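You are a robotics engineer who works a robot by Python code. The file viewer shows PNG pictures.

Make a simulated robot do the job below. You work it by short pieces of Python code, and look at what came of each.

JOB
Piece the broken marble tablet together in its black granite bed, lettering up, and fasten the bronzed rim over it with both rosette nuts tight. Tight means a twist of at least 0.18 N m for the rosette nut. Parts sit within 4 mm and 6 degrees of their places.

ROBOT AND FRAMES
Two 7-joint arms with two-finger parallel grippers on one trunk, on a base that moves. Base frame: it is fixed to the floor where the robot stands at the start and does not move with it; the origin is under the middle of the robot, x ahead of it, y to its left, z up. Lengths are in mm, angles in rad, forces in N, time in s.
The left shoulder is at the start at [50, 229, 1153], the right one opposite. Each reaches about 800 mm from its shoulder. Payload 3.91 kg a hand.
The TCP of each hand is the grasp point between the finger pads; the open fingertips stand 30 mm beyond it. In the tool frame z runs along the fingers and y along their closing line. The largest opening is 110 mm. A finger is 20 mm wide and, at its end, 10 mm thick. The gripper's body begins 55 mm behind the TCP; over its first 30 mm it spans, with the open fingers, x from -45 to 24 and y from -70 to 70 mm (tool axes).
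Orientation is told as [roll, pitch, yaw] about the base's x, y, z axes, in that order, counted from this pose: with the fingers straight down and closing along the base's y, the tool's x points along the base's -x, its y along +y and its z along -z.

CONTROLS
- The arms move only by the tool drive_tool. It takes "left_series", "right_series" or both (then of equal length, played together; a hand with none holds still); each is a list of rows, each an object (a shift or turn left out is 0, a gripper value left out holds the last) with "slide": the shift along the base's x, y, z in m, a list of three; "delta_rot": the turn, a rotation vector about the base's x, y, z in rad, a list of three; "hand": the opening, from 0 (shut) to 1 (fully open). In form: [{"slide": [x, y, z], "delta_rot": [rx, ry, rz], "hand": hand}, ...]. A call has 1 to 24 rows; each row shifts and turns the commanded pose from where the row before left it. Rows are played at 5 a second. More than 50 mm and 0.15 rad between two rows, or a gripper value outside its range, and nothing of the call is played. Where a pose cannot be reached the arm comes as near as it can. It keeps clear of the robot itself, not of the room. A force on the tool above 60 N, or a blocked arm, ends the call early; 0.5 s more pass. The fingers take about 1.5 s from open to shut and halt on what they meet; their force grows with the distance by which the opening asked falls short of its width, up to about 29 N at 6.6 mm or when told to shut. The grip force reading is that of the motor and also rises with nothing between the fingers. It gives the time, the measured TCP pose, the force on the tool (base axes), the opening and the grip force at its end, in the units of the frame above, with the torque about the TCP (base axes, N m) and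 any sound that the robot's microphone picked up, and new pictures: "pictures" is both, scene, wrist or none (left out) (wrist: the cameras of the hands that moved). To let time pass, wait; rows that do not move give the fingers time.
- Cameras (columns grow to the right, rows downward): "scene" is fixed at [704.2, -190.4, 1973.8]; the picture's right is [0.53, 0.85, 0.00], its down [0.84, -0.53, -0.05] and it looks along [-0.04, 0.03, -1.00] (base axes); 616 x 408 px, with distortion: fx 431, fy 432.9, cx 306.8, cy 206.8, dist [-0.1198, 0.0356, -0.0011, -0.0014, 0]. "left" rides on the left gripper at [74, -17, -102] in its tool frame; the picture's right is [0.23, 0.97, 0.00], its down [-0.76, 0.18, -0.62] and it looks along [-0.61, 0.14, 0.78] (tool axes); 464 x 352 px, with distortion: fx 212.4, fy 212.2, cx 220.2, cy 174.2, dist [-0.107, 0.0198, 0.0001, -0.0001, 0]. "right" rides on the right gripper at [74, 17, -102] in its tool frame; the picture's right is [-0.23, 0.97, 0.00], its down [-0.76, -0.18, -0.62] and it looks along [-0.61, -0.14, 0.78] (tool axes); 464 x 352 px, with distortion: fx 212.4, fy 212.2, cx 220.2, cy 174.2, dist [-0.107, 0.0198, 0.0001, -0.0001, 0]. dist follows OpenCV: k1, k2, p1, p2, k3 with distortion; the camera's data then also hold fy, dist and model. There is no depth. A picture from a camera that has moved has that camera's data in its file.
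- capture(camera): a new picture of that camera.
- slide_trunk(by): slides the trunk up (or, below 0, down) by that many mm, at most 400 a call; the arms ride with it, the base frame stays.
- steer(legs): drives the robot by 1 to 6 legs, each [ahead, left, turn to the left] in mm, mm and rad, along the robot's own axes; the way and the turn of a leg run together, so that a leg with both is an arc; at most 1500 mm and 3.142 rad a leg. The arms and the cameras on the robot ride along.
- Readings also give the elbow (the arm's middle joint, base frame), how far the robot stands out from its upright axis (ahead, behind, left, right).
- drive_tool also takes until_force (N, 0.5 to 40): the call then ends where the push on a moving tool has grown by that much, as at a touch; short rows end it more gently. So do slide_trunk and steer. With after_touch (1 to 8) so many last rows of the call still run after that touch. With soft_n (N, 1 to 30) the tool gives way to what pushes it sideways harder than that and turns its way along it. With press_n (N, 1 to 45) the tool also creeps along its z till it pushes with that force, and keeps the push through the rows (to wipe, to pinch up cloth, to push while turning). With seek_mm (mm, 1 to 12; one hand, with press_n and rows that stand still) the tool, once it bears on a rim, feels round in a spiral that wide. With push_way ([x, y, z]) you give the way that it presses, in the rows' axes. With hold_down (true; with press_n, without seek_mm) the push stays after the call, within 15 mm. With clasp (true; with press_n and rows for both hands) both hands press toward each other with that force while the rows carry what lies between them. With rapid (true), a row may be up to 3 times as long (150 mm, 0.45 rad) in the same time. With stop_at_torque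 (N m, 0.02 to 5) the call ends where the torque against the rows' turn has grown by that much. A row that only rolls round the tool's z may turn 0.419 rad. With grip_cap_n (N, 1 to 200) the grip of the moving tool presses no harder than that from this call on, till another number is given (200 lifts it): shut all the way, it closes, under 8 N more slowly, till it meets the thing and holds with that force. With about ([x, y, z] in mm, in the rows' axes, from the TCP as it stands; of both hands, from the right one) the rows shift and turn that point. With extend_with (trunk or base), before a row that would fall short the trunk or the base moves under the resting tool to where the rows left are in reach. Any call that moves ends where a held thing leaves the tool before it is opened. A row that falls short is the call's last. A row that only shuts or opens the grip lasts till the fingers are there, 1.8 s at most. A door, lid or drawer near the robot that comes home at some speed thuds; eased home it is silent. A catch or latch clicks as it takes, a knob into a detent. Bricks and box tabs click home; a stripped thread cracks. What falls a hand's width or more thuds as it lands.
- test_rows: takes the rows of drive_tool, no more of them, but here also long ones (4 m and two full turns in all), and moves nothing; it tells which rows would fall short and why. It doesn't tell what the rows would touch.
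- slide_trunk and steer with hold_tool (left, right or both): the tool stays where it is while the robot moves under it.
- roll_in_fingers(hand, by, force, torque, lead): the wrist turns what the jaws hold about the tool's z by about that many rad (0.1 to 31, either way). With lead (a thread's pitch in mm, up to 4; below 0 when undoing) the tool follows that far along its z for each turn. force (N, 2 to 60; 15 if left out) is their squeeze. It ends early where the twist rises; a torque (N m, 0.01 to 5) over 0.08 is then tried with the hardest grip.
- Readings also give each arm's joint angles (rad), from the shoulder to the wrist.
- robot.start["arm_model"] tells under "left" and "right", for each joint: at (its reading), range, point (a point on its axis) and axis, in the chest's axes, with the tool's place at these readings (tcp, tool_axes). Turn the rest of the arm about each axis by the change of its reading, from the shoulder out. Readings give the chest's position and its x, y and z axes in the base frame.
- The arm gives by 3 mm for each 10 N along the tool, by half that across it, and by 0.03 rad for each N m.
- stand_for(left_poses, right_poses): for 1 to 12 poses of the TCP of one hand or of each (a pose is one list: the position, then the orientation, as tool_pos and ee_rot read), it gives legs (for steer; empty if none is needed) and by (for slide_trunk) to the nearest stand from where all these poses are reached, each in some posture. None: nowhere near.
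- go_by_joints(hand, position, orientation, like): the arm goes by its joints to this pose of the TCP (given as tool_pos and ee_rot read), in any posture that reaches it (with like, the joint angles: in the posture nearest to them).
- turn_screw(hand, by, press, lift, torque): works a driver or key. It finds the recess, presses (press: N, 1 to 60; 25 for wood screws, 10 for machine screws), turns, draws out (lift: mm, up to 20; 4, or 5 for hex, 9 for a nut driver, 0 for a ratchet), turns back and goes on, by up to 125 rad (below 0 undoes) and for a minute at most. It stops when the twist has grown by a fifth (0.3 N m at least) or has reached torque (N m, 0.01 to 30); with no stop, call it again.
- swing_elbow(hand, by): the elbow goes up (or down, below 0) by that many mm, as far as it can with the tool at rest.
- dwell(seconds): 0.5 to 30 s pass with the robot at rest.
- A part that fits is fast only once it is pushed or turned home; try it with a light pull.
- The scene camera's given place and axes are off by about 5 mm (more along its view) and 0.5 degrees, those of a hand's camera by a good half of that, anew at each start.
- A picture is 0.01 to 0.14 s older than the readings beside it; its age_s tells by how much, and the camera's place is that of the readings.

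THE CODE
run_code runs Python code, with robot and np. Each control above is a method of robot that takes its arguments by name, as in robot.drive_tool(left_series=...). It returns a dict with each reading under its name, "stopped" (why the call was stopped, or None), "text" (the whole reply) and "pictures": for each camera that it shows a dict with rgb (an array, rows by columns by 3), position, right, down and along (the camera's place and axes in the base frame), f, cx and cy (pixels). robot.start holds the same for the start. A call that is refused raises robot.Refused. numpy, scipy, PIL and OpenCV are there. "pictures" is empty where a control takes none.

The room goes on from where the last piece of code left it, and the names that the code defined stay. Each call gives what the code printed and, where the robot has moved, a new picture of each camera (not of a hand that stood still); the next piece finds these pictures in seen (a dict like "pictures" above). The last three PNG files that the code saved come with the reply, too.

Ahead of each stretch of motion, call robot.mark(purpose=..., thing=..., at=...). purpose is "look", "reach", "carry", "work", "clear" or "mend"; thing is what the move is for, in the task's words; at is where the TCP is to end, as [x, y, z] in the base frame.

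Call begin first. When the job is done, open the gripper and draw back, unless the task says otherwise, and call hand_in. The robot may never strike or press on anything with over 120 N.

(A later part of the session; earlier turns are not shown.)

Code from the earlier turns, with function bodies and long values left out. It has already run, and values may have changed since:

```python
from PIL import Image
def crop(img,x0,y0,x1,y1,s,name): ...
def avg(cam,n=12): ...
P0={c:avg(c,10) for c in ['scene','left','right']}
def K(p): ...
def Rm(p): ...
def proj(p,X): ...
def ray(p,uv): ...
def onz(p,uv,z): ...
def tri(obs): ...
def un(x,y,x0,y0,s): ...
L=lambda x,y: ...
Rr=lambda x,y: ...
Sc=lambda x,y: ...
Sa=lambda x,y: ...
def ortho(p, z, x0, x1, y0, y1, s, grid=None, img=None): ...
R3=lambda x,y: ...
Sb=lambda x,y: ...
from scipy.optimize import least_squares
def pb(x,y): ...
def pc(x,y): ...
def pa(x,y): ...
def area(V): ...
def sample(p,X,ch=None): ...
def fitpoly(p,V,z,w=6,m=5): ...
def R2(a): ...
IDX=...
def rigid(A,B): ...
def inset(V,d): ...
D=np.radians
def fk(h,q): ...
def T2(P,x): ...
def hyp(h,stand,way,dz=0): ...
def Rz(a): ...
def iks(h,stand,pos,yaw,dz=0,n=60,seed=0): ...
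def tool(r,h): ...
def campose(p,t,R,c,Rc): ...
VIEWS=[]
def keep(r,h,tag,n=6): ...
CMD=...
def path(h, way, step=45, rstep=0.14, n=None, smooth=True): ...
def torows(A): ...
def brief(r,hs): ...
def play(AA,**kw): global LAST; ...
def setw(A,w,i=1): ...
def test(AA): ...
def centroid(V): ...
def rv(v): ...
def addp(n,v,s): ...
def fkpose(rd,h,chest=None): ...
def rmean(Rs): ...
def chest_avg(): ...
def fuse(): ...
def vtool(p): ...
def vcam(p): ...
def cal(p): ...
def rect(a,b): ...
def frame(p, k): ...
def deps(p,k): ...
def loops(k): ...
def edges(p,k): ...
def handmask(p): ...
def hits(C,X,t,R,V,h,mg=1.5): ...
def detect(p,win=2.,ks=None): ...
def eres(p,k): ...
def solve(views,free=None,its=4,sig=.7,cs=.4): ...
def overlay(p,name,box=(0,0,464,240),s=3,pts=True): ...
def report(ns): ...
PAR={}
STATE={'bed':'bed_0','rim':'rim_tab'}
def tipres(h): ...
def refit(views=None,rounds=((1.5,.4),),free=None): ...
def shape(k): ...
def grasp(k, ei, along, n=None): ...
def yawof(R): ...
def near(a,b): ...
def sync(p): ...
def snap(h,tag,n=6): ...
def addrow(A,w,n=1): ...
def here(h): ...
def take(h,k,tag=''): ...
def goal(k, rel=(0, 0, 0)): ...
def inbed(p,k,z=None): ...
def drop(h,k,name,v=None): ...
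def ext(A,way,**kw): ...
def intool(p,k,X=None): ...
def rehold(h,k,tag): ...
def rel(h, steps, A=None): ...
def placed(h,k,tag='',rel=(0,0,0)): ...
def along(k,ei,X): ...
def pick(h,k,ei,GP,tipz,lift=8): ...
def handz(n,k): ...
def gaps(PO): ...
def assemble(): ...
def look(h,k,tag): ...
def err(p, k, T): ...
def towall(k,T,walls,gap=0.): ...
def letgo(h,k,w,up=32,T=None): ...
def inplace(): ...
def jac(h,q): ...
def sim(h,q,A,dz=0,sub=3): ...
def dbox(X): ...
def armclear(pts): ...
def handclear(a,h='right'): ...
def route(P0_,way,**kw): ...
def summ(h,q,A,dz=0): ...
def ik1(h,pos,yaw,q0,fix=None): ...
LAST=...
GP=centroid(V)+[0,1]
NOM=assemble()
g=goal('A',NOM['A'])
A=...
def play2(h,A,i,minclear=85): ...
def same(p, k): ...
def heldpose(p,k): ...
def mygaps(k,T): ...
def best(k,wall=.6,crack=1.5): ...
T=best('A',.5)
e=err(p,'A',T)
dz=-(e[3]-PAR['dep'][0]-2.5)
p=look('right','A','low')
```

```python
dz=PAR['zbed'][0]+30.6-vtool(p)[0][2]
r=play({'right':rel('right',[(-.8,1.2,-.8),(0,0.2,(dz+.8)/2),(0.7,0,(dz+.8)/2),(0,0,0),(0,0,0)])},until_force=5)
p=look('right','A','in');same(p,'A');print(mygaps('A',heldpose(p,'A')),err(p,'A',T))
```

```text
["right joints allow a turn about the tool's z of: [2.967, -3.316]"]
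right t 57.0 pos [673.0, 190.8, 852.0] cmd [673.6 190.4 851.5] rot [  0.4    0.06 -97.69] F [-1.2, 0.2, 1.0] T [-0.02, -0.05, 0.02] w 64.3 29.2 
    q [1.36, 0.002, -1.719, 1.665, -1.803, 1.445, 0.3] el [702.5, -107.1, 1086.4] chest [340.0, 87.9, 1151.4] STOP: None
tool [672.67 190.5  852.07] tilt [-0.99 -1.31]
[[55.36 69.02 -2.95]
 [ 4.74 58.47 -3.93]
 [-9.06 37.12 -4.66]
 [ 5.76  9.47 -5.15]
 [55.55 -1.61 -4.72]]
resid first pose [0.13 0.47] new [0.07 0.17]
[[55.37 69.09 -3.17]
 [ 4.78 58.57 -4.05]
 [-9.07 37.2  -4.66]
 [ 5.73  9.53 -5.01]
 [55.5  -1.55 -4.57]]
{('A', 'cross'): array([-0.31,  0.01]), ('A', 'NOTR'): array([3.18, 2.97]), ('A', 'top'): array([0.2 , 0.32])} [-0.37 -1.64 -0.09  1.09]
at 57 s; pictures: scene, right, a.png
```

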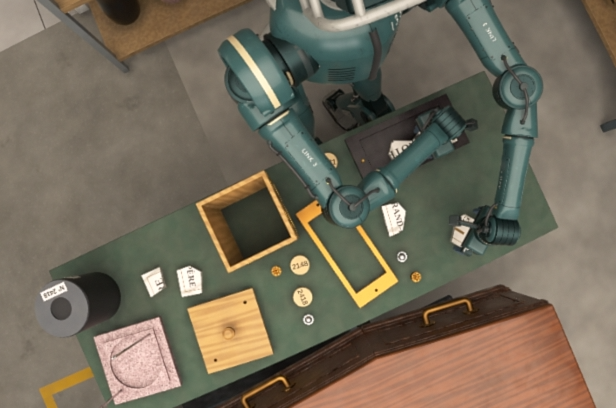

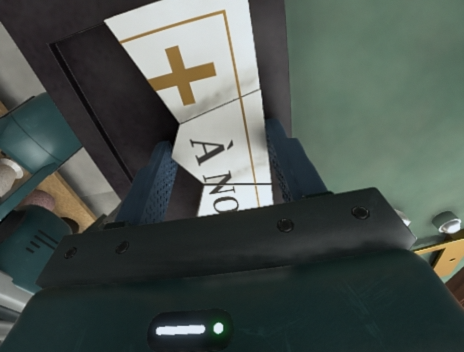

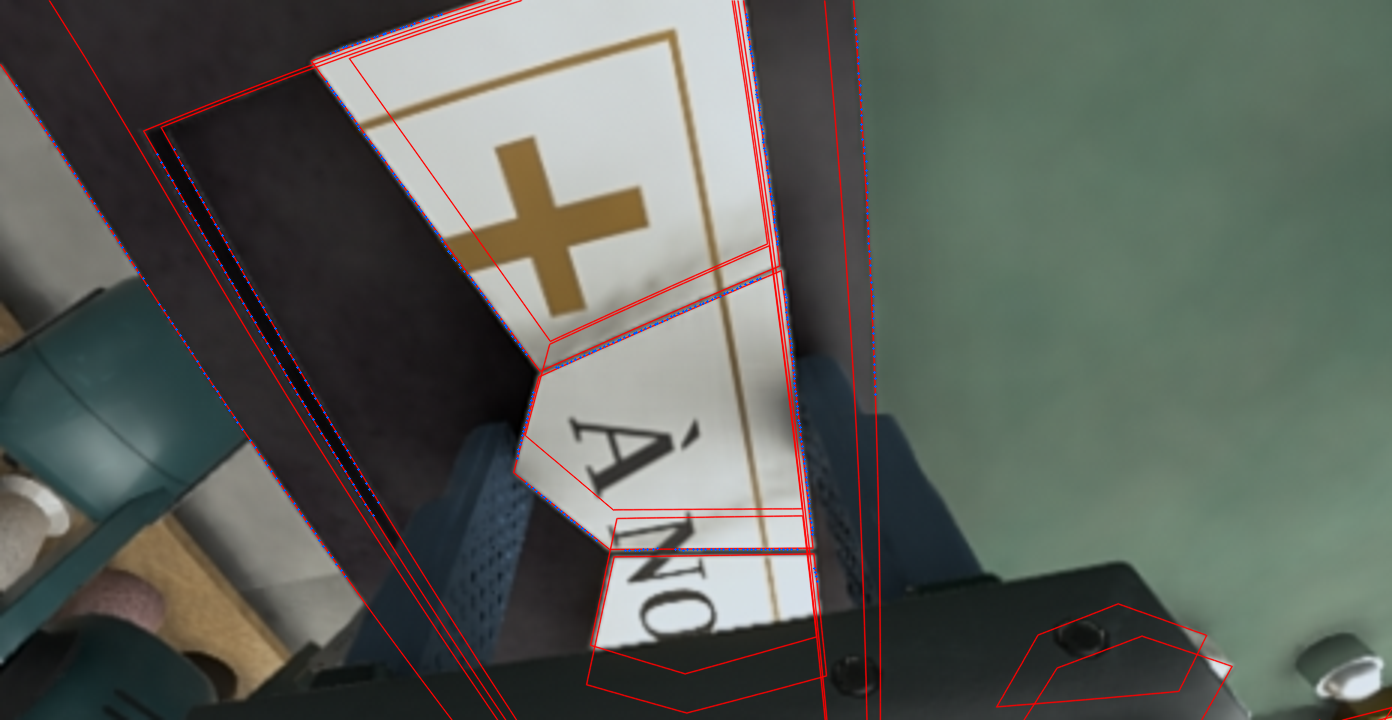

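```python
r=play({'right':rel('right',[(0,-1.0,0.2)])})
p=letgo('right','A',75)
```

```text
["right joints allow a turn about the tool's z of: [2.967, -3.316]"]
right t 57.4 pos [672.9, 189.2, 852.4] cmd [673.5 189.4 851.7] rot [  0.11   0.11 -97.63] F [-1.7, 0.0, -1.5] T [0.01, 0.04, 0.01] w 64.3 29.0 
    q [1.361, 0.005, -1.717, 1.669, -1.801, 1.447, 0.3] el [701.3, -103.8, 1082.6] chest [340.0, 87.9, 1151.3] STOP: None
["right joints allow a turn about the tool's z of: [2.793, -3.316]"]
right t 58.6 pos [674.0, 189.0, 886.3] cmd [673.5 189.4 883.7] rot [  0.17   0.17 -97.63] F [-0.1, -0.1, 0.4] T [0.0, -0.03, 0.02] w 75.3 0.1 
    q [1.414, 0.012, -1.663, 1.702, -1.745, 1.497, 0.311] el [705.7, -106.7, 1100.9] chest [339.9, 87.8, 1151.4] STOP: None
[[55.35 67.61 -5.37]
 [ 4.72 57.04 -5.37]
 [-9.12 35.6  -5.37]
 [ 5.72  7.98 -5.37]
 [55.5  -3.05 -5.37]]
{('cross', 'left'): array([0.42, 0.53]), ('cross', 'top'): array([0.43, 0.39]), ('NOTR', 'top'): array([0.08, 0.25]), ('A', 'cross'): array([1.15, 1.49]), ('A', 'NOTR'): array([1.69, 1.53]), ('A', 'top'): array([0.19, 0.34])}
at 59 s; pictures: scene, right, a.png
```

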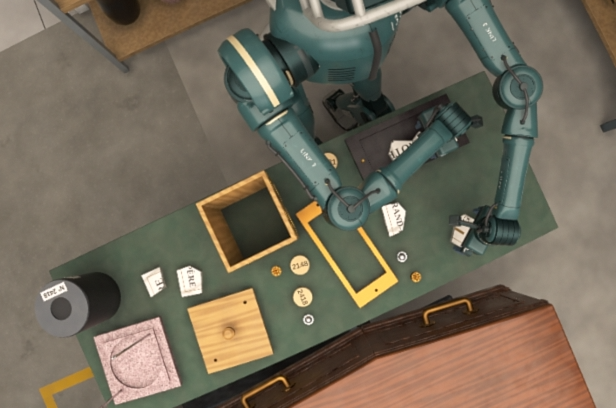

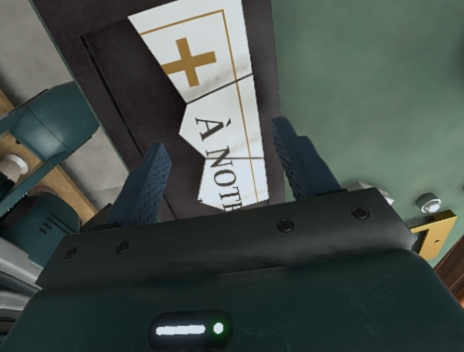

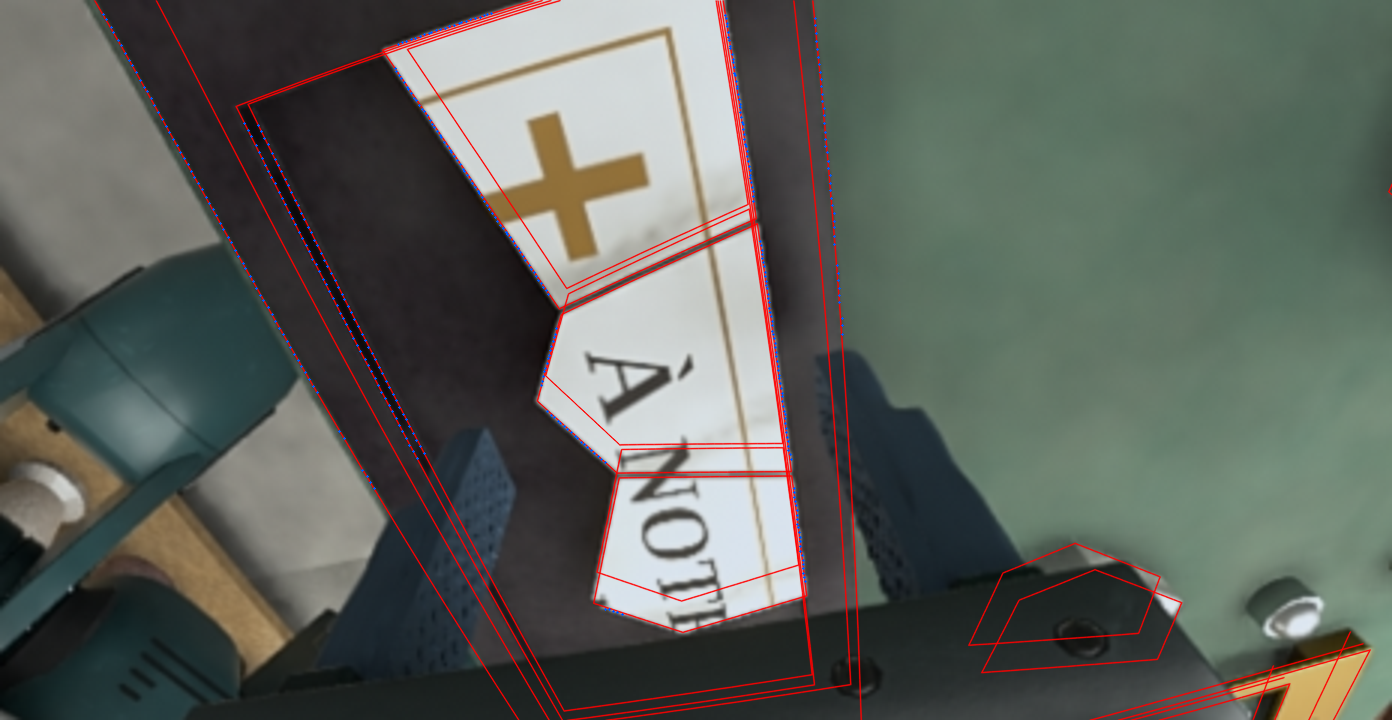

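```python
sc=cal(P0['scene'])
arc=onz(sc,[Sb(*u)[1] for u in [(310,447),(360,466),(392,505),(402,545),(393,592),(362,630)]],800)[:,:2]
r_=least_squares(lambda x:np.linalg.norm(arc-x[:2],axis=1)-x[2],[550,-785,68]);print(r_.x,r_.fun)
for z in (980,1000,1020):
    top=onz(sc,[Sb(*u)[1] for u in [(166,480),(276,595),(166,710),(59,595)]],z)[:,:2];print(z,least_squares(lambda x:np.linalg.norm(top-x[:2],axis=1)-x[2],[550,-785,68]).x)
V=shape('RE');GP=centroid(V)+[0,8.5];print(V,centroid(V))
c,a,w,cl=grasp('RE',3,GP);print(c,a,w);y=near(a-90,-188)
def handclear(a,h='right'):
    X=np.array([[x,y,z] for x in(-26,26) for y in(-74,0,74) for z in(55,130)]+[[55,y,z] for y in(-30,30) for z in(55,130)]+[[x,y,z] for x in(-100,-55) for y in((-10,45) if h=='right' else (-45,10)) for z in(85,130)]+[[x,y,-35] for x in(-30,30) for y in(-50,50)])
    return dbox(X@Rz(D(a[3])).T+a[:3]).min()
A=setw(path('right',[(770,-130,1070,-135,w+20),(700,-490,1070,-170,w+20),(c[0]+15,c[1]+10,930,y,w+20),(c[0],c[1],860,y,w+20)]),w+20);test({'right':A});print(summ('right',LAST['right_joint angles'],A)[1],[round(handclear(a_)) for a_ in A])
sv=avg('scene',4);q=dict(sc,rgb=sv['rgb'])
t,R=vtool([v for v in VIEWS if v['h']=='left'][-1]);print(t)
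Image.fromarray(ortho(q,t[2]+100,t[0]-130,t[0]+130,t[1]-130,t[1]+130,3.5,20)).save('a.png')
```

```text
[ 546.65 -795.06   69.51] [ 0.19 -0.3  -0.03  0.18  0.1  -0.13]
980 [ 549.21 -792.85   68.73]
1000 [ 552.29 -780.69   67.34]
1020 [ 555.37 -768.54   65.95]
[[  55.07  -57.53]
 [  10.62  -65.66]
 [   0.7  -120.86]
 [  55.51 -120.95]] [ 31.02 -92.3 ]
[ 605.89 -626.72] -97.43441706196974 49.7673319885393
right 23 every row is in reach
err 0 clear 97 hand 15 marg [1.24 0.54 0.66 0.5  1.15 0.09 2.52] maxstep 0.15 end [ 1.51  1.73 -1.9   1.11 -1.38  1.23 -0.48] el [ 384. -448. 1147.] [354, 317, 280, 243, 208, 176, 149, 123, 97, 76, 62, 33, 30, 30, 30, 30, 32, 50, 74, 94, 74, 43, 24, 15]
[932.67 159.63 859.67]
at 59 s; pictures: scene, a.png
```

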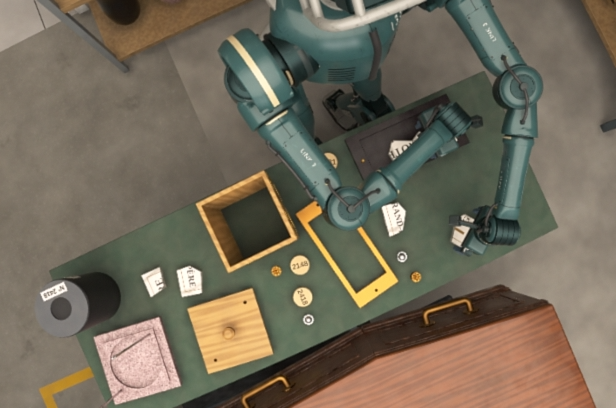

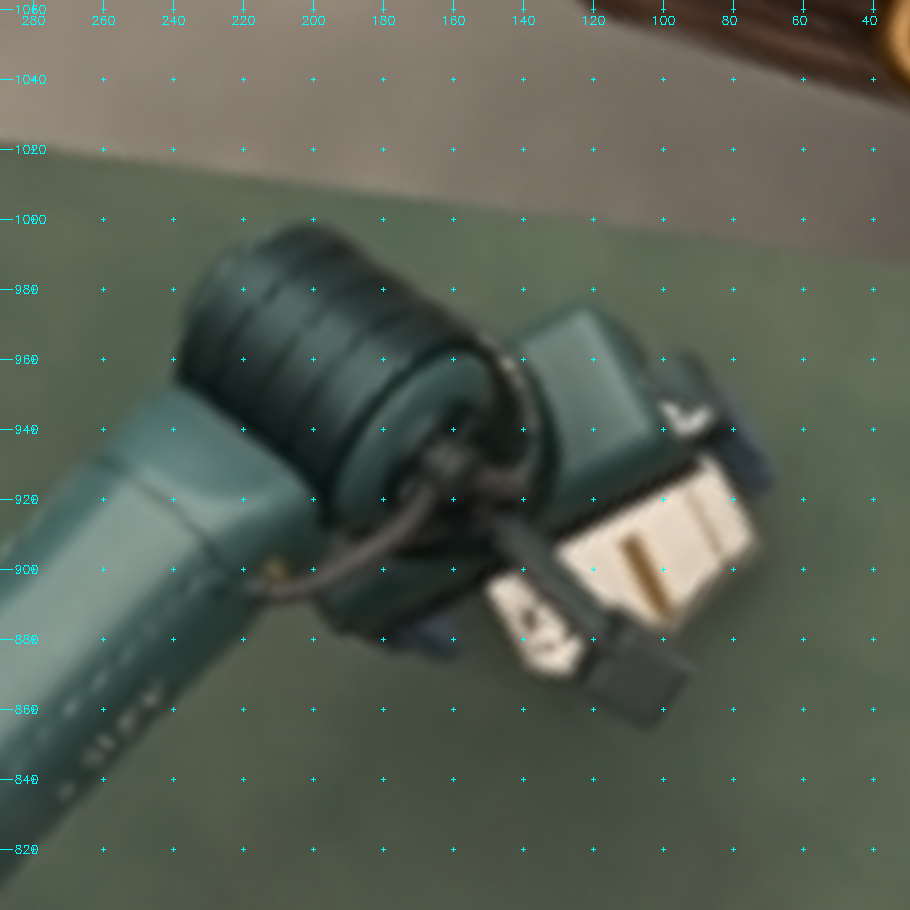

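```python
URN=np.array([547.,-795]);GPR=GP.copy()
robot.mark(purpose='reach',thing='marble tablet piece RE',at=[c[0],c[1],834])
r=play({'right':A})
p=snap('right','hover_RE');refit([p],((4,2),(2,1)));refit();print(vtool(p)[0],intool(p,'RE'),shape('RE'),centroid(shape('RE')))
overlay(p,'b.png')
if not r['stopped']:
    GP=centroid(shape('G'))+[-.5,0];c,a,w,cl=grasp('G',1,GP)
    robot.mark(purpose='reach',thing='marble tablet piece G',at=[c[0],c[1],834])
    p=pick('left','G',1,GP,4.5)
```

```text
["right joints allow a turn about the tool's z of: [3.491, -2.443]"]
right t 63.8 pos [606.2, -626.5, 861.8] cmd [ 605.9 -626.7  860. ] rot [  0.     0.   172.75] F [1.4, -0.7, 0.0] T [0.0, -0.01, 0.02] w 70.2 0.1 
    q [1.466, 1.726, -1.868, 1.112, -1.368, 1.222, -0.482] el [384.5, -448.6, 1149.6] chest [340.3, 89.1, 1152.6] STOP: None
[ 604.97 -626.4   861.95] [[-27.73  25.6  -46.17]
 [-19.36 -19.26 -46.25]
 [ 35.76 -29.7  -46.27]
 [ 35.93  25.06 -46.17]] [[  55.41  -57.19]
 [  10.61  -65.88]
 [   0.56 -121.07]
 [  55.32 -120.85]] [ 31.04 -92.26]
["left joints allow a turn about the tool's z of: [0.873, -5.061]"]
left t 65.7 pos [933.9, 154.5, 835.2] cmd [935.3 155.7 834.8] rot [-0.17  0.06 27.44] F [0.1, -0.3, 1.3] T [0.07, 0.04, -0.02] w 83.3 29.0 
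    q [1.435, -0.014, -1.859, 0.654, -1.424, 1.285, -2.037] el [687.2, 308.5, 1104.5] chest [340.3, 89.0, 1152.6] STOP: None
expected width 83.26950955226451
["left joints allow a turn about the tool's z of: [0.873, -5.061]"]
left t 66.6 pos [932.4, 155.8, 842.8] cmd [935.3 155.7 842.8] rot [-0.17  0.06 27.44] F [-0.1, 0.2, -2.1] T [-0.01, -0.01, 0.0] w 83.3 28.7 
    q [1.45, -0.003, -1.855, 0.679, -1.422, 1.295, -2.026] el [685.7, 313.1, 1111.2] chest [340.5, 89.0, 1152.6] STOP: None
G_hand [-29.476, 77.279, -18.111, 3.147, 0.008, 0.005] +- [0.3, 0.205, 0.516, 0.004, 0.006, 0.004]
[932.8  155.85 842.47] [[ 25.57 -41.96 -19.28]
 [ 25.4   41.5  -18.65]
 [-19.48  41.16 -18.43]
 [-32.8   20.87 -18.52]
 [-14.4  -41.74 -19.09]] [[  0.4    1.45 -18.83]]
at 67 s; pictures: scene, right, left, b.png, a.png
```

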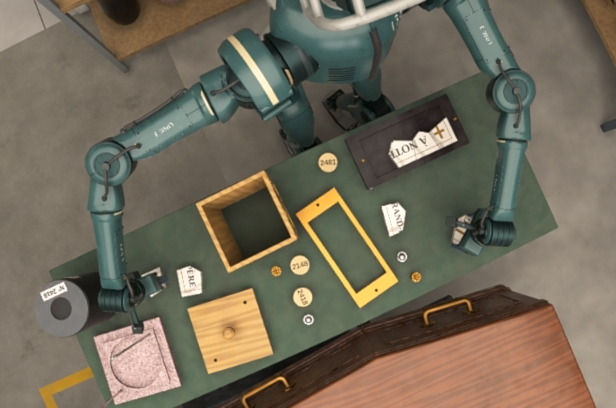

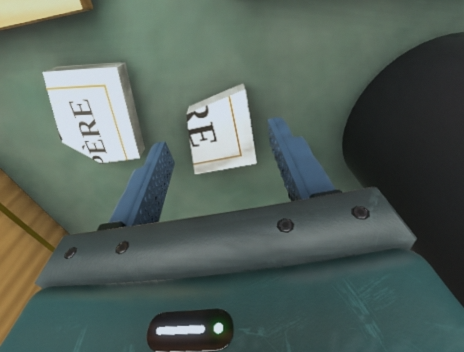

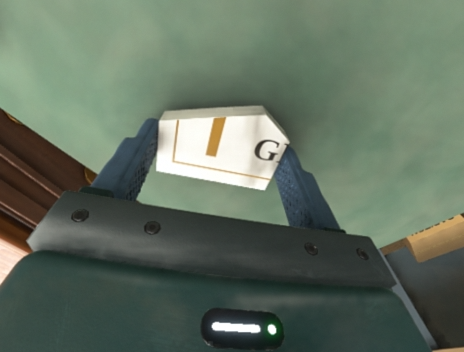

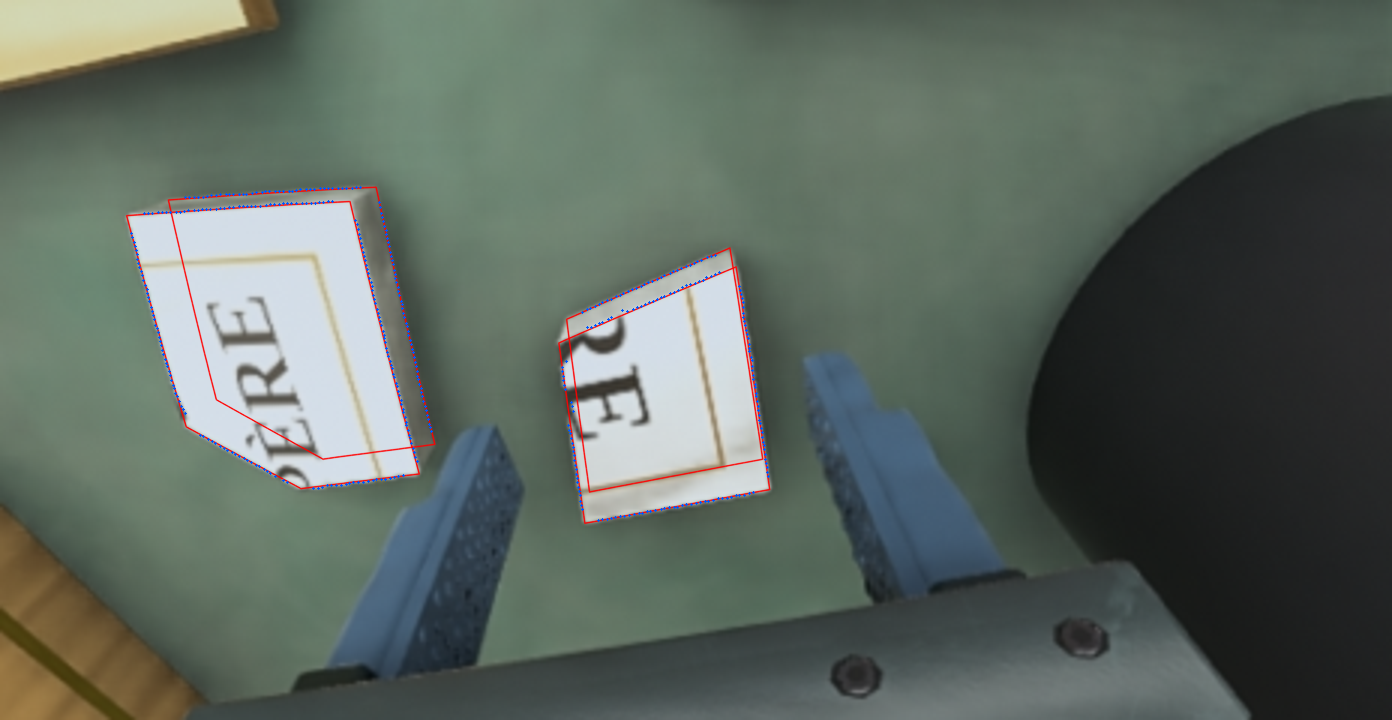

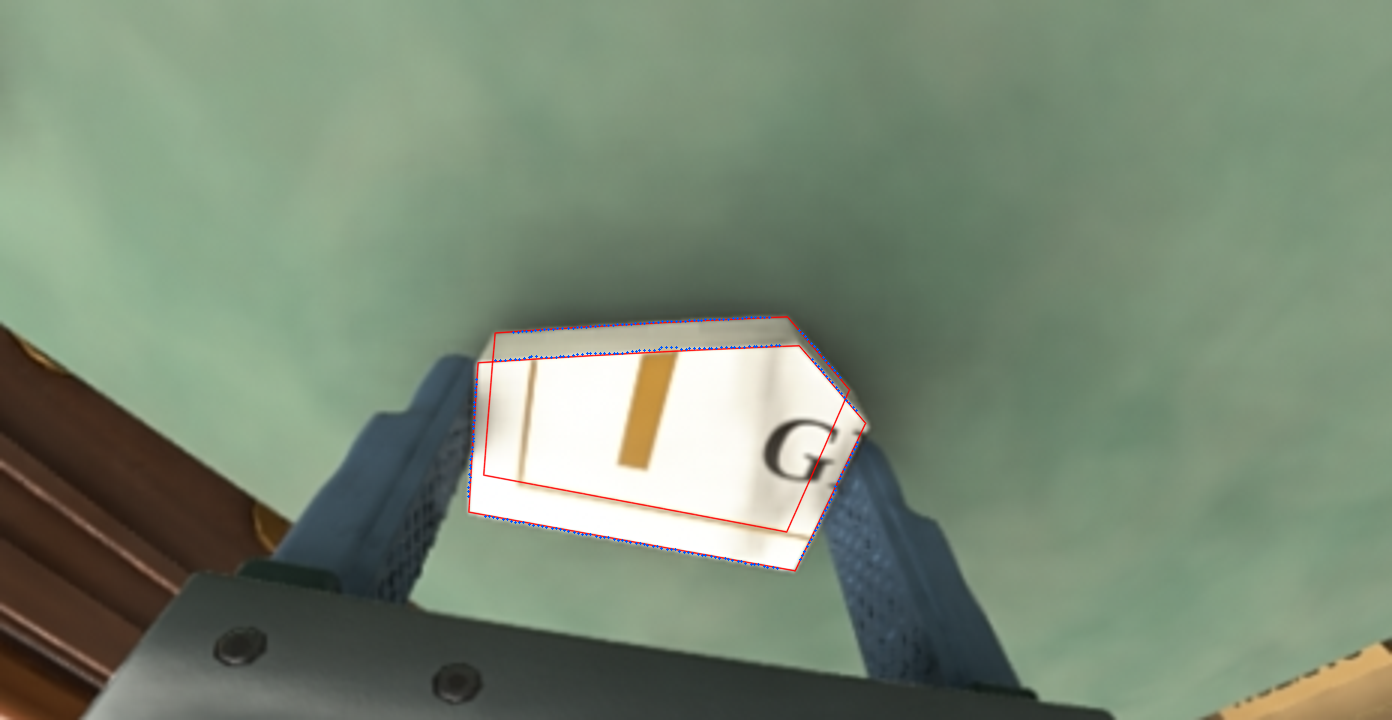

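```python
refit();NOM=assemble();T=best('G',.6);print(mygaps('G',T))
g=goal('G',T+[0,-2.5,0]);g[3]=near(g[3],172);print(g)
c=CMD['left']['p']
A=path('left',[(c[0],c[1],886,30,0),(g[0]+3,g[1]-1,886,g[3]-1,0),(g[0],g[1],g[2]+20,g[3],0)],step=28);A=ext(A,[(g[0],g[1],g[2]+8,g[3],0)],n=2);test({'left':A})
robot.mark(purpose='carry',thing='marble tablet piece G',at=list(g[:3]))
r=play({'left':A})
if not r['stopped']:
    p=look('left','G','over');same(p,'G');print(mygaps('G',heldpose(p,'G')),err(p,'G',T))
```

```text
wall gap, crack [0.67 1.31] rms 0.4080889600340115
{('A', 'G'): array([1.59, 1.75]), ('G', 'bot'): array([0.52, 0.72]), ('G', 'cross'): array([1.62, 1.42]), ('G', 'left'): array([0.79, 0.43])}
[624.22 241.67 850.73 172.25]
left 22 every row is in reach
["left joints allow a turn about the tool's z of: [4.538, -1.571]"]
left t 71.3 pos [620.7, 242.1, 858.9] cmd [624.2 241.7 858.7] rot [  0.    -0.57 172.29] F [-0.2, 0.3, -2.2] T [0.01, 0.0, 0.0] w 83.3 28.5 
    q [1.728, 0.677, -2.168, 2.337, -1.831, 1.131, 1.501] el [619.4, 512.2, 1178.5] chest [340.4, 89.1, 1152.6] STOP: None
tool [621.35 241.94 858.43] tilt [0.11 0.75]
[[-61.02 120.17   1.66]
 [-60.38  36.66   2.76]
 [-15.49  37.2    2.74]
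 [ -2.21  57.73   2.47]
 [-20.98 119.97   1.65]]
resid first pose [0.19 0.34] new [0.1  0.24]
[[-61.01 120.25   1.8 ]
 [-60.49  36.76   2.75]
 [-15.6   37.22   2.69]
 [ -2.29  57.73   2.44]
 [-20.97 120.01   1.75]]
{('A', 'G'): array([6.19, 6.23]), ('G', 'bot'): array([-5.28, -4.76]), ('G', 'cross'): array([6.9 , 7.03]), ('G', 'left'): array([0.86, 0.62])} [ 5.64  0.13 -0.22  7.68]
at 71 s; pictures: scene, left, a.png
```

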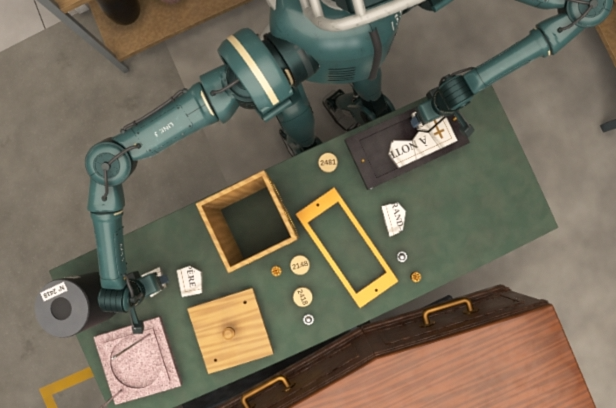

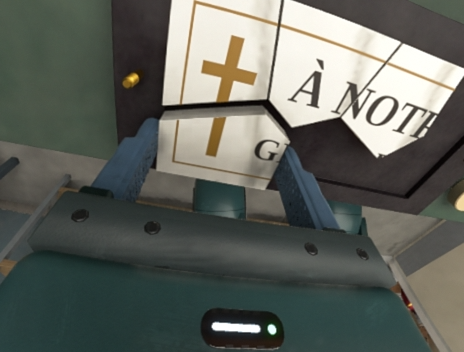

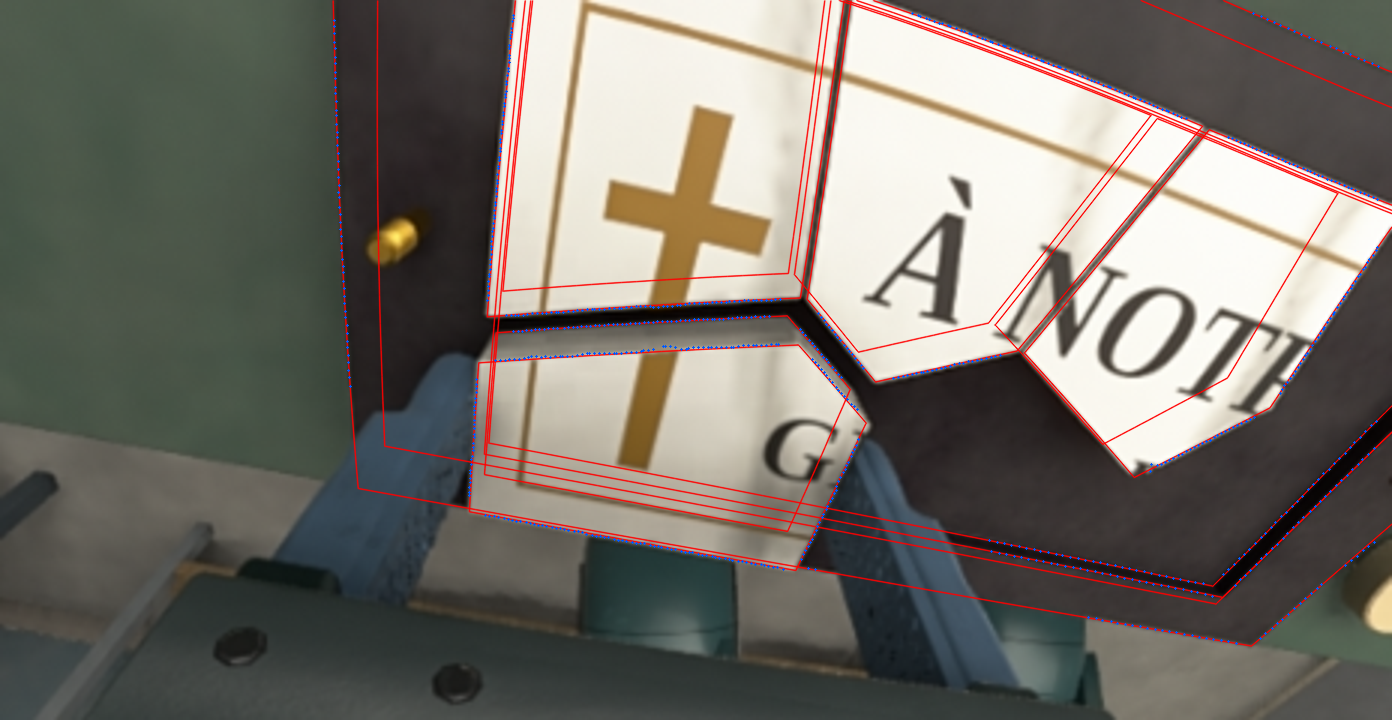

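```python
def status(h,k,tag):
    p=look(h,k,tag);same(p,k);G=mygaps(k,heldpose(p,k));print(G,err(p,k,T));return p,G
def wallmin(G): return min(v.min() for a,v in G.items() if a[1] not in IDX)
r=play({'left':rel('left',[(3,-.2,0.2,-.3),(2.7,-.2,0)])})
p,G=status('left','G','near')
if wallmin(G)>.45:
    dz=PAR['zbed'][0]+31.2-vtool(p)[0][2]
    r=play({'left':rel('left',[(0,0,dz/2),(0,0,dz/2),(0,0,0),(0,0,0)])},until_force=4)
    p,G=status('left','G','in')
```

```text
["left joints allow a turn about the tool's z of: [4.538, -1.571]"]
left t 72.1 pos [627.1, 240.5, 859.8] cmd [629.8 240.5 858.9] rot [  0.    -0.57 172.29] F [0.2, -0.2, -2.0] T [-0.01, 0.0, 0.01] w 83.3 29.1 
    q [1.73, 0.672, -2.159, 2.318, -1.813, 1.131, 1.484] el [625.8, 510.1, 1184.4] chest [340.4, 89.0, 1152.5] STOP: None
tool [626.94 240.42 859.5 ] tilt [0.52 0.66]
[[-55.52 119.42   2.87]
 [-54.95  35.94   3.92]
 [-10.11  36.38   3.58]
 [  3.26  56.92   3.23]
 [-15.46 119.17   2.58]]
resid first pose [0.1  0.23] new [0.07 0.21]
[[-55.41 119.47   2.88]
 [-54.89  35.98   3.84]
 [-10.05  36.4    3.67]
 [  3.34  56.94   3.39]
 [-15.34 119.21   2.74]]
{('A', 'G'): array([1.03, 1.12]), ('G', 'bot'): array([0.32, 0.85]), ('G', 'cross'): array([1.72, 1.86]), ('G', 'left'): array([1.64, 1.37])} [ 0.04  0.93 -0.2   8.69]
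at 72 s; pictures: scene, left, a.png
```

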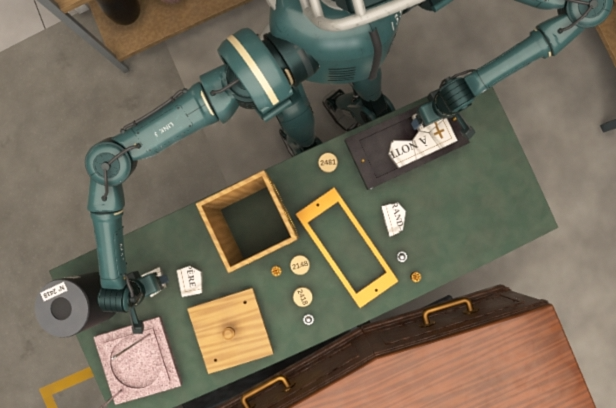

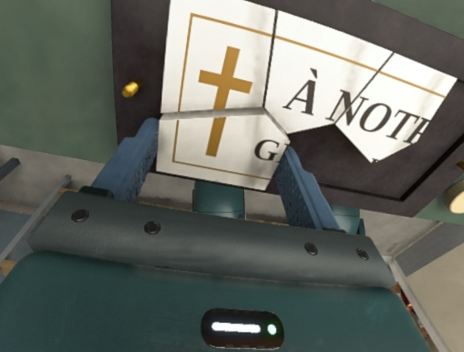

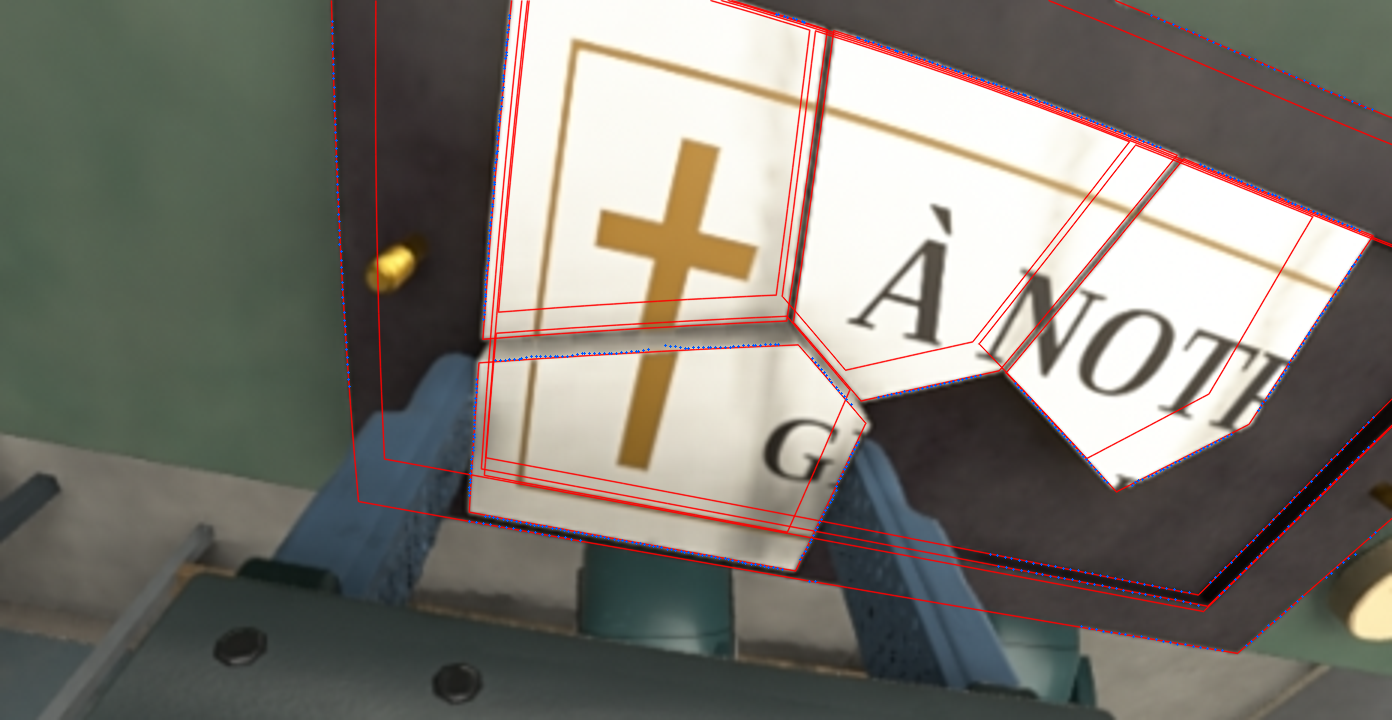

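```python
dz=PAR['zbed'][0]+31.3-vtool(p)[0][2]
r=play({'left':rel('left',[(.6,.1,-1.5,-.25),(0,0,(dz+1.5)/2),(-.3,.7,(dz+1.5)/2),(0,0,0),(0,0,0)])},until_force=4)
p,G=status('left','G','in')
```

```text
["left joints allow a turn about the tool's z of: [4.538, -1.571]"]
left t 73.3 pos [627.0, 240.2, 852.0] cmd [630.2 241.3 852.3] rot [ -0.17  -0.11 172.17] F [-0.2, -1.0, -1.4] T [0.01, 0.03, -0.01] w 83.3 29.1 
    q [1.712, 0.67, -2.169, 2.314, -1.847, 1.126, 1.491] el [625.8, 512.7, 1178.0] chest [340.4, 89.1, 1152.5] STOP: None
tool [626.93 241.53 852.64] tilt [-0.18  0.53]
[[-55.27 120.71  -4.09]
 [-55.1   37.21  -3.36]
 [-10.24  37.45  -3.17]
 [  3.22  57.93  -3.28]
 [-15.2  120.26  -3.91]]
resid first pose [0.08 0.29] new [0.08 0.24]
[[-55.23 120.74  -4.07]
 [-55.04  37.24  -3.31]
 [-10.19  37.49  -3.12]
 [  3.28  57.98  -3.25]
 [-15.15 120.3   -3.9 ]]
{('A', 'G'): array([1.64, 1.82]), ('G', 'bot'): array([0.51, 0.69]), ('G', 'cross'): array([1.48, 1.36]), ('G', 'left'): array([0.52, 0.09])} [ 0.02 -0.23  0.03  1.86]
at 73 s; pictures: scene, left, a.png
```

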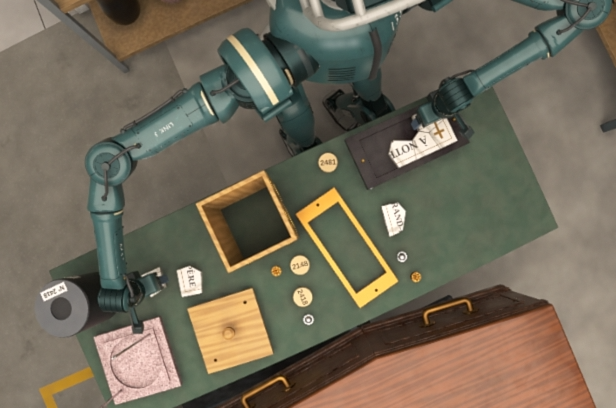

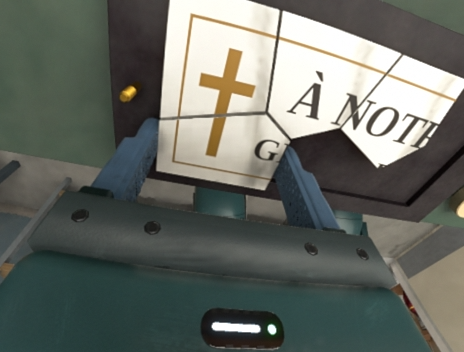

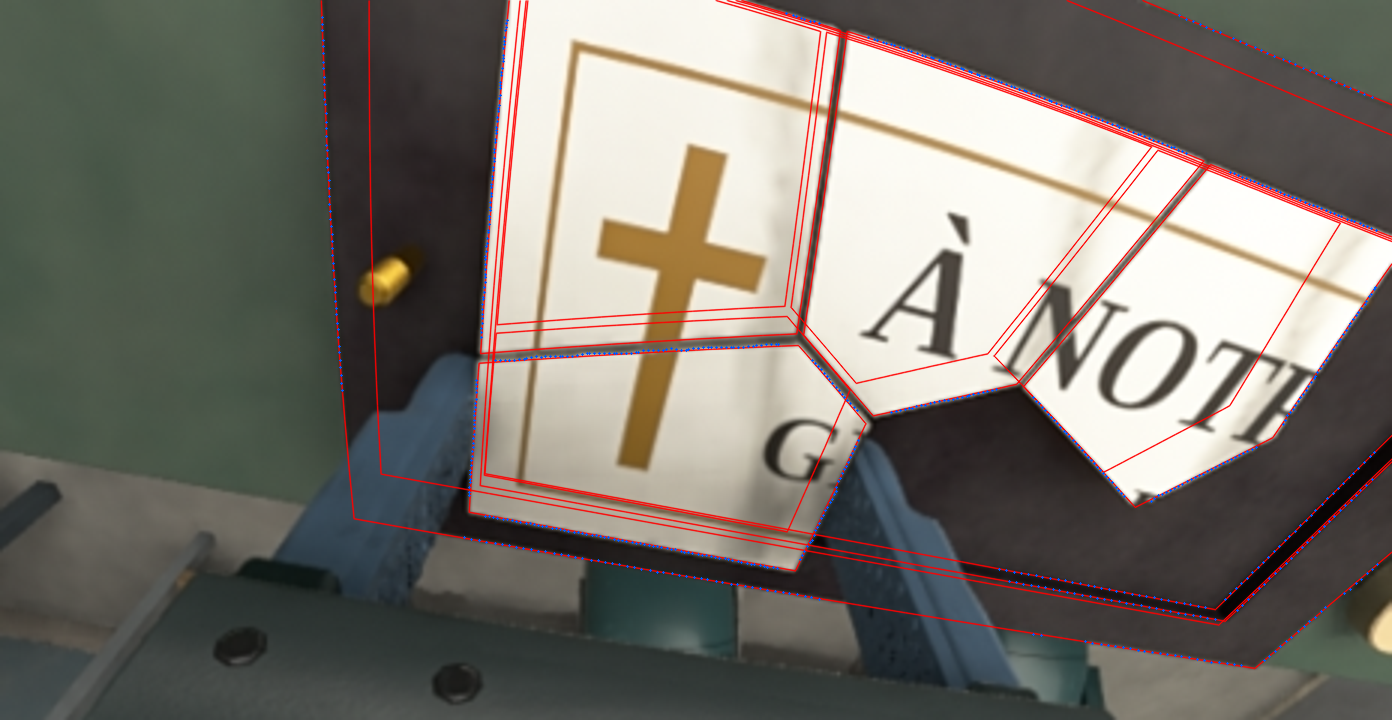

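```python
p=letgo('left','G',93,T=T)
A=path('left',[(660,500,985,172,93)]);test({'left':A});print(summ('left',LAST['left_joint angles'],A)[1])
```

```text
["left joints allow a turn about the tool's z of: [4.363, -1.571]"]
left t 74.5 pos [628.0, 242.9, 884.3] cmd [630.2 241.3 884.3] rot [ -0.17   0.   172.17] F [0.7, -0.3, -0.1] T [-0.01, 0.01, 0.01] w 93.2 0.1 
    q [1.782, 0.703, -2.119, 2.353, -1.747, 1.171, 1.459] el [615.1, 514.3, 1195.4] chest [340.2, 89.1, 1152.6] STOP: None
[[-54.54 120.8   -5.39]
 [-54.45  37.37  -5.39]
 [ -9.58  37.6   -5.39]
 [  3.89  58.09  -5.39]
 [-14.5  120.41  -5.39]]
{('cross', 'left'): array([0.3 , 0.31]), ('cross', 'top'): array([0.53, 0.41]), ('G', 'bot'): array([1.21, 1.3 ]), ('G', 'cross'): array([0.86, 0.71]), ('G', 'left'): array([0.41, 0.02]), ('NOTR', 'top'): array([0.32, 0.39]), ('A', 'cross'): array([1.1 , 1.44]), ('A', 'G'): array([1.2 , 1.39]), ('A', 'NOTR'): array([1.83, 1.68]), ('A', 'top'): array([0.25, 0.34])}
left 7 every row is in reach
err 0 clear 501 hand 382 marg [0.77 1.01 0.38 0.13 1.16 0.37 1.7 ] maxstep 0.17 end [ 2.2   1.56 -2.12  2.12 -1.53  1.63  0.37] el [ 390.  630. 1156.]
at 75 s; pictures: scene, left, a.png
```

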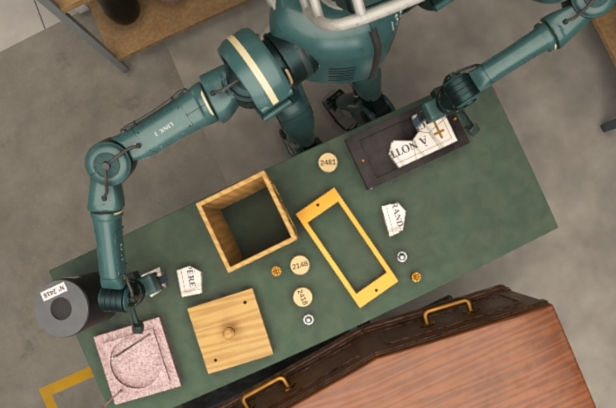

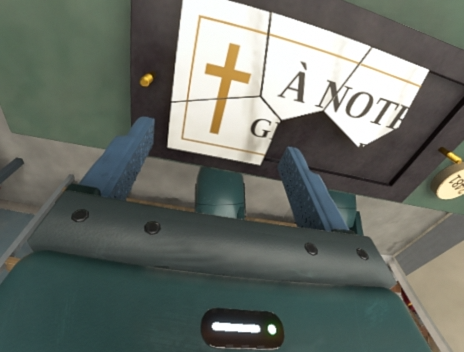

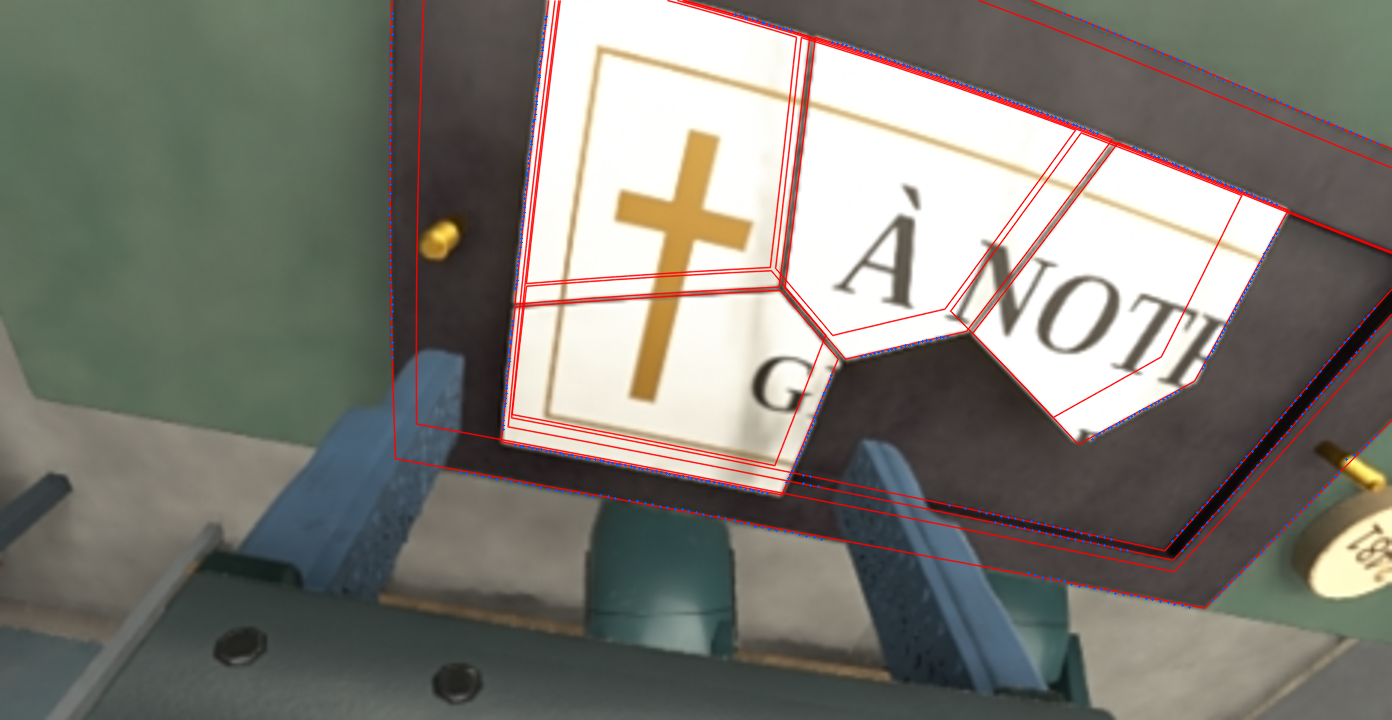

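```python
leg=onz(cal(VIEWS[2]),[(361,148)],0)[0];print('shelf leg',leg)
assert leg[1]>850
robot.mark(purpose='clear',thing='marble tablet piece G',at=[660,500,985])
r=play({'left':A})
p=snap('left','park');refit([p],((3,2),(2,1)));overlay(p,'b.png')
GP=centroid(shape('RE'))+[0,8.6];c,a,w,cl=grasp('RE',3,GP)
robot.mark(purpose='reach',thing='marble tablet piece RE',at=[c[0],c[1],834])
p=pick('right','RE',3,GP,4.3)
```

```text
shelf leg [1062.45 1276.41    0.  ]
["left joints allow a turn about the tool's z of: [3.316, -2.618]"]
left t 76.5 pos [658.4, 499.1, 983.1] cmd [660. 500. 985.] rot [ -0.06   0.   172.06] F [0.8, 0.2, 0.4] T [0.0, -0.01, -0.04] w 93.2 0.0 
    q [2.089, 1.564, -2.011, 2.122, -1.527, 1.639, 0.375] el [388.2, 628.0, 1152.3] chest [339.8, 87.5, 1150.6] STOP: None
["right joints allow a turn about the tool's z of: [3.491, -2.443]"]
right t 78.4 pos [605.8, -627.2, 833.7] cmd [ 607.3 -627.4  832.3] rot [ -0.11  -0.06 172.12] F [0.3, -0.5, 0.0] T [0.02, 0.04, 0.03] w 49.4 28.8 
    q [1.424, 1.682, -1.944, 1.068, -1.286, 1.131, -0.501] el [395.9, -448.5, 1144.9] chest [339.8, 87.6, 1150.6] STOP: None
expected width 49.76881066488943
["right joints allow a turn about the tool's z of: [3.491, -2.443]"]
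right t 79.3 pos [606.0, -627.2, 840.3] cmd [ 607.3 -627.4  840.3] rot [ -0.11   0.   172.  ] F [-0.1, 0.0, -1.8] T [0.01, -0.03, -0.02] w 49.4 28.8 
    q [1.431, 1.693, -1.918, 1.077, -1.307, 1.155, -0.496] el [394.9, -450.1, 1145.4] chest [339.9, 87.4, 1150.6] STOP: None
RE_hand [-84.578, -30.353, -18.767, 1.57, 0.006, -0.003] +- [0.159, 0.297, 0.606, 0.003, 0.009, 0.005]
[ 605.87 -627.5   840.95] [[-27.34  24.98 -18.27]
 [-18.72 -19.79 -18.5 ]
 [ 36.51 -29.91 -18.38]
 [ 36.34  24.85 -18.07]] [[  7.72   0.59 -18.3 ]]
at 79 s; pictures: scene, right, left, b.png, a.png
```

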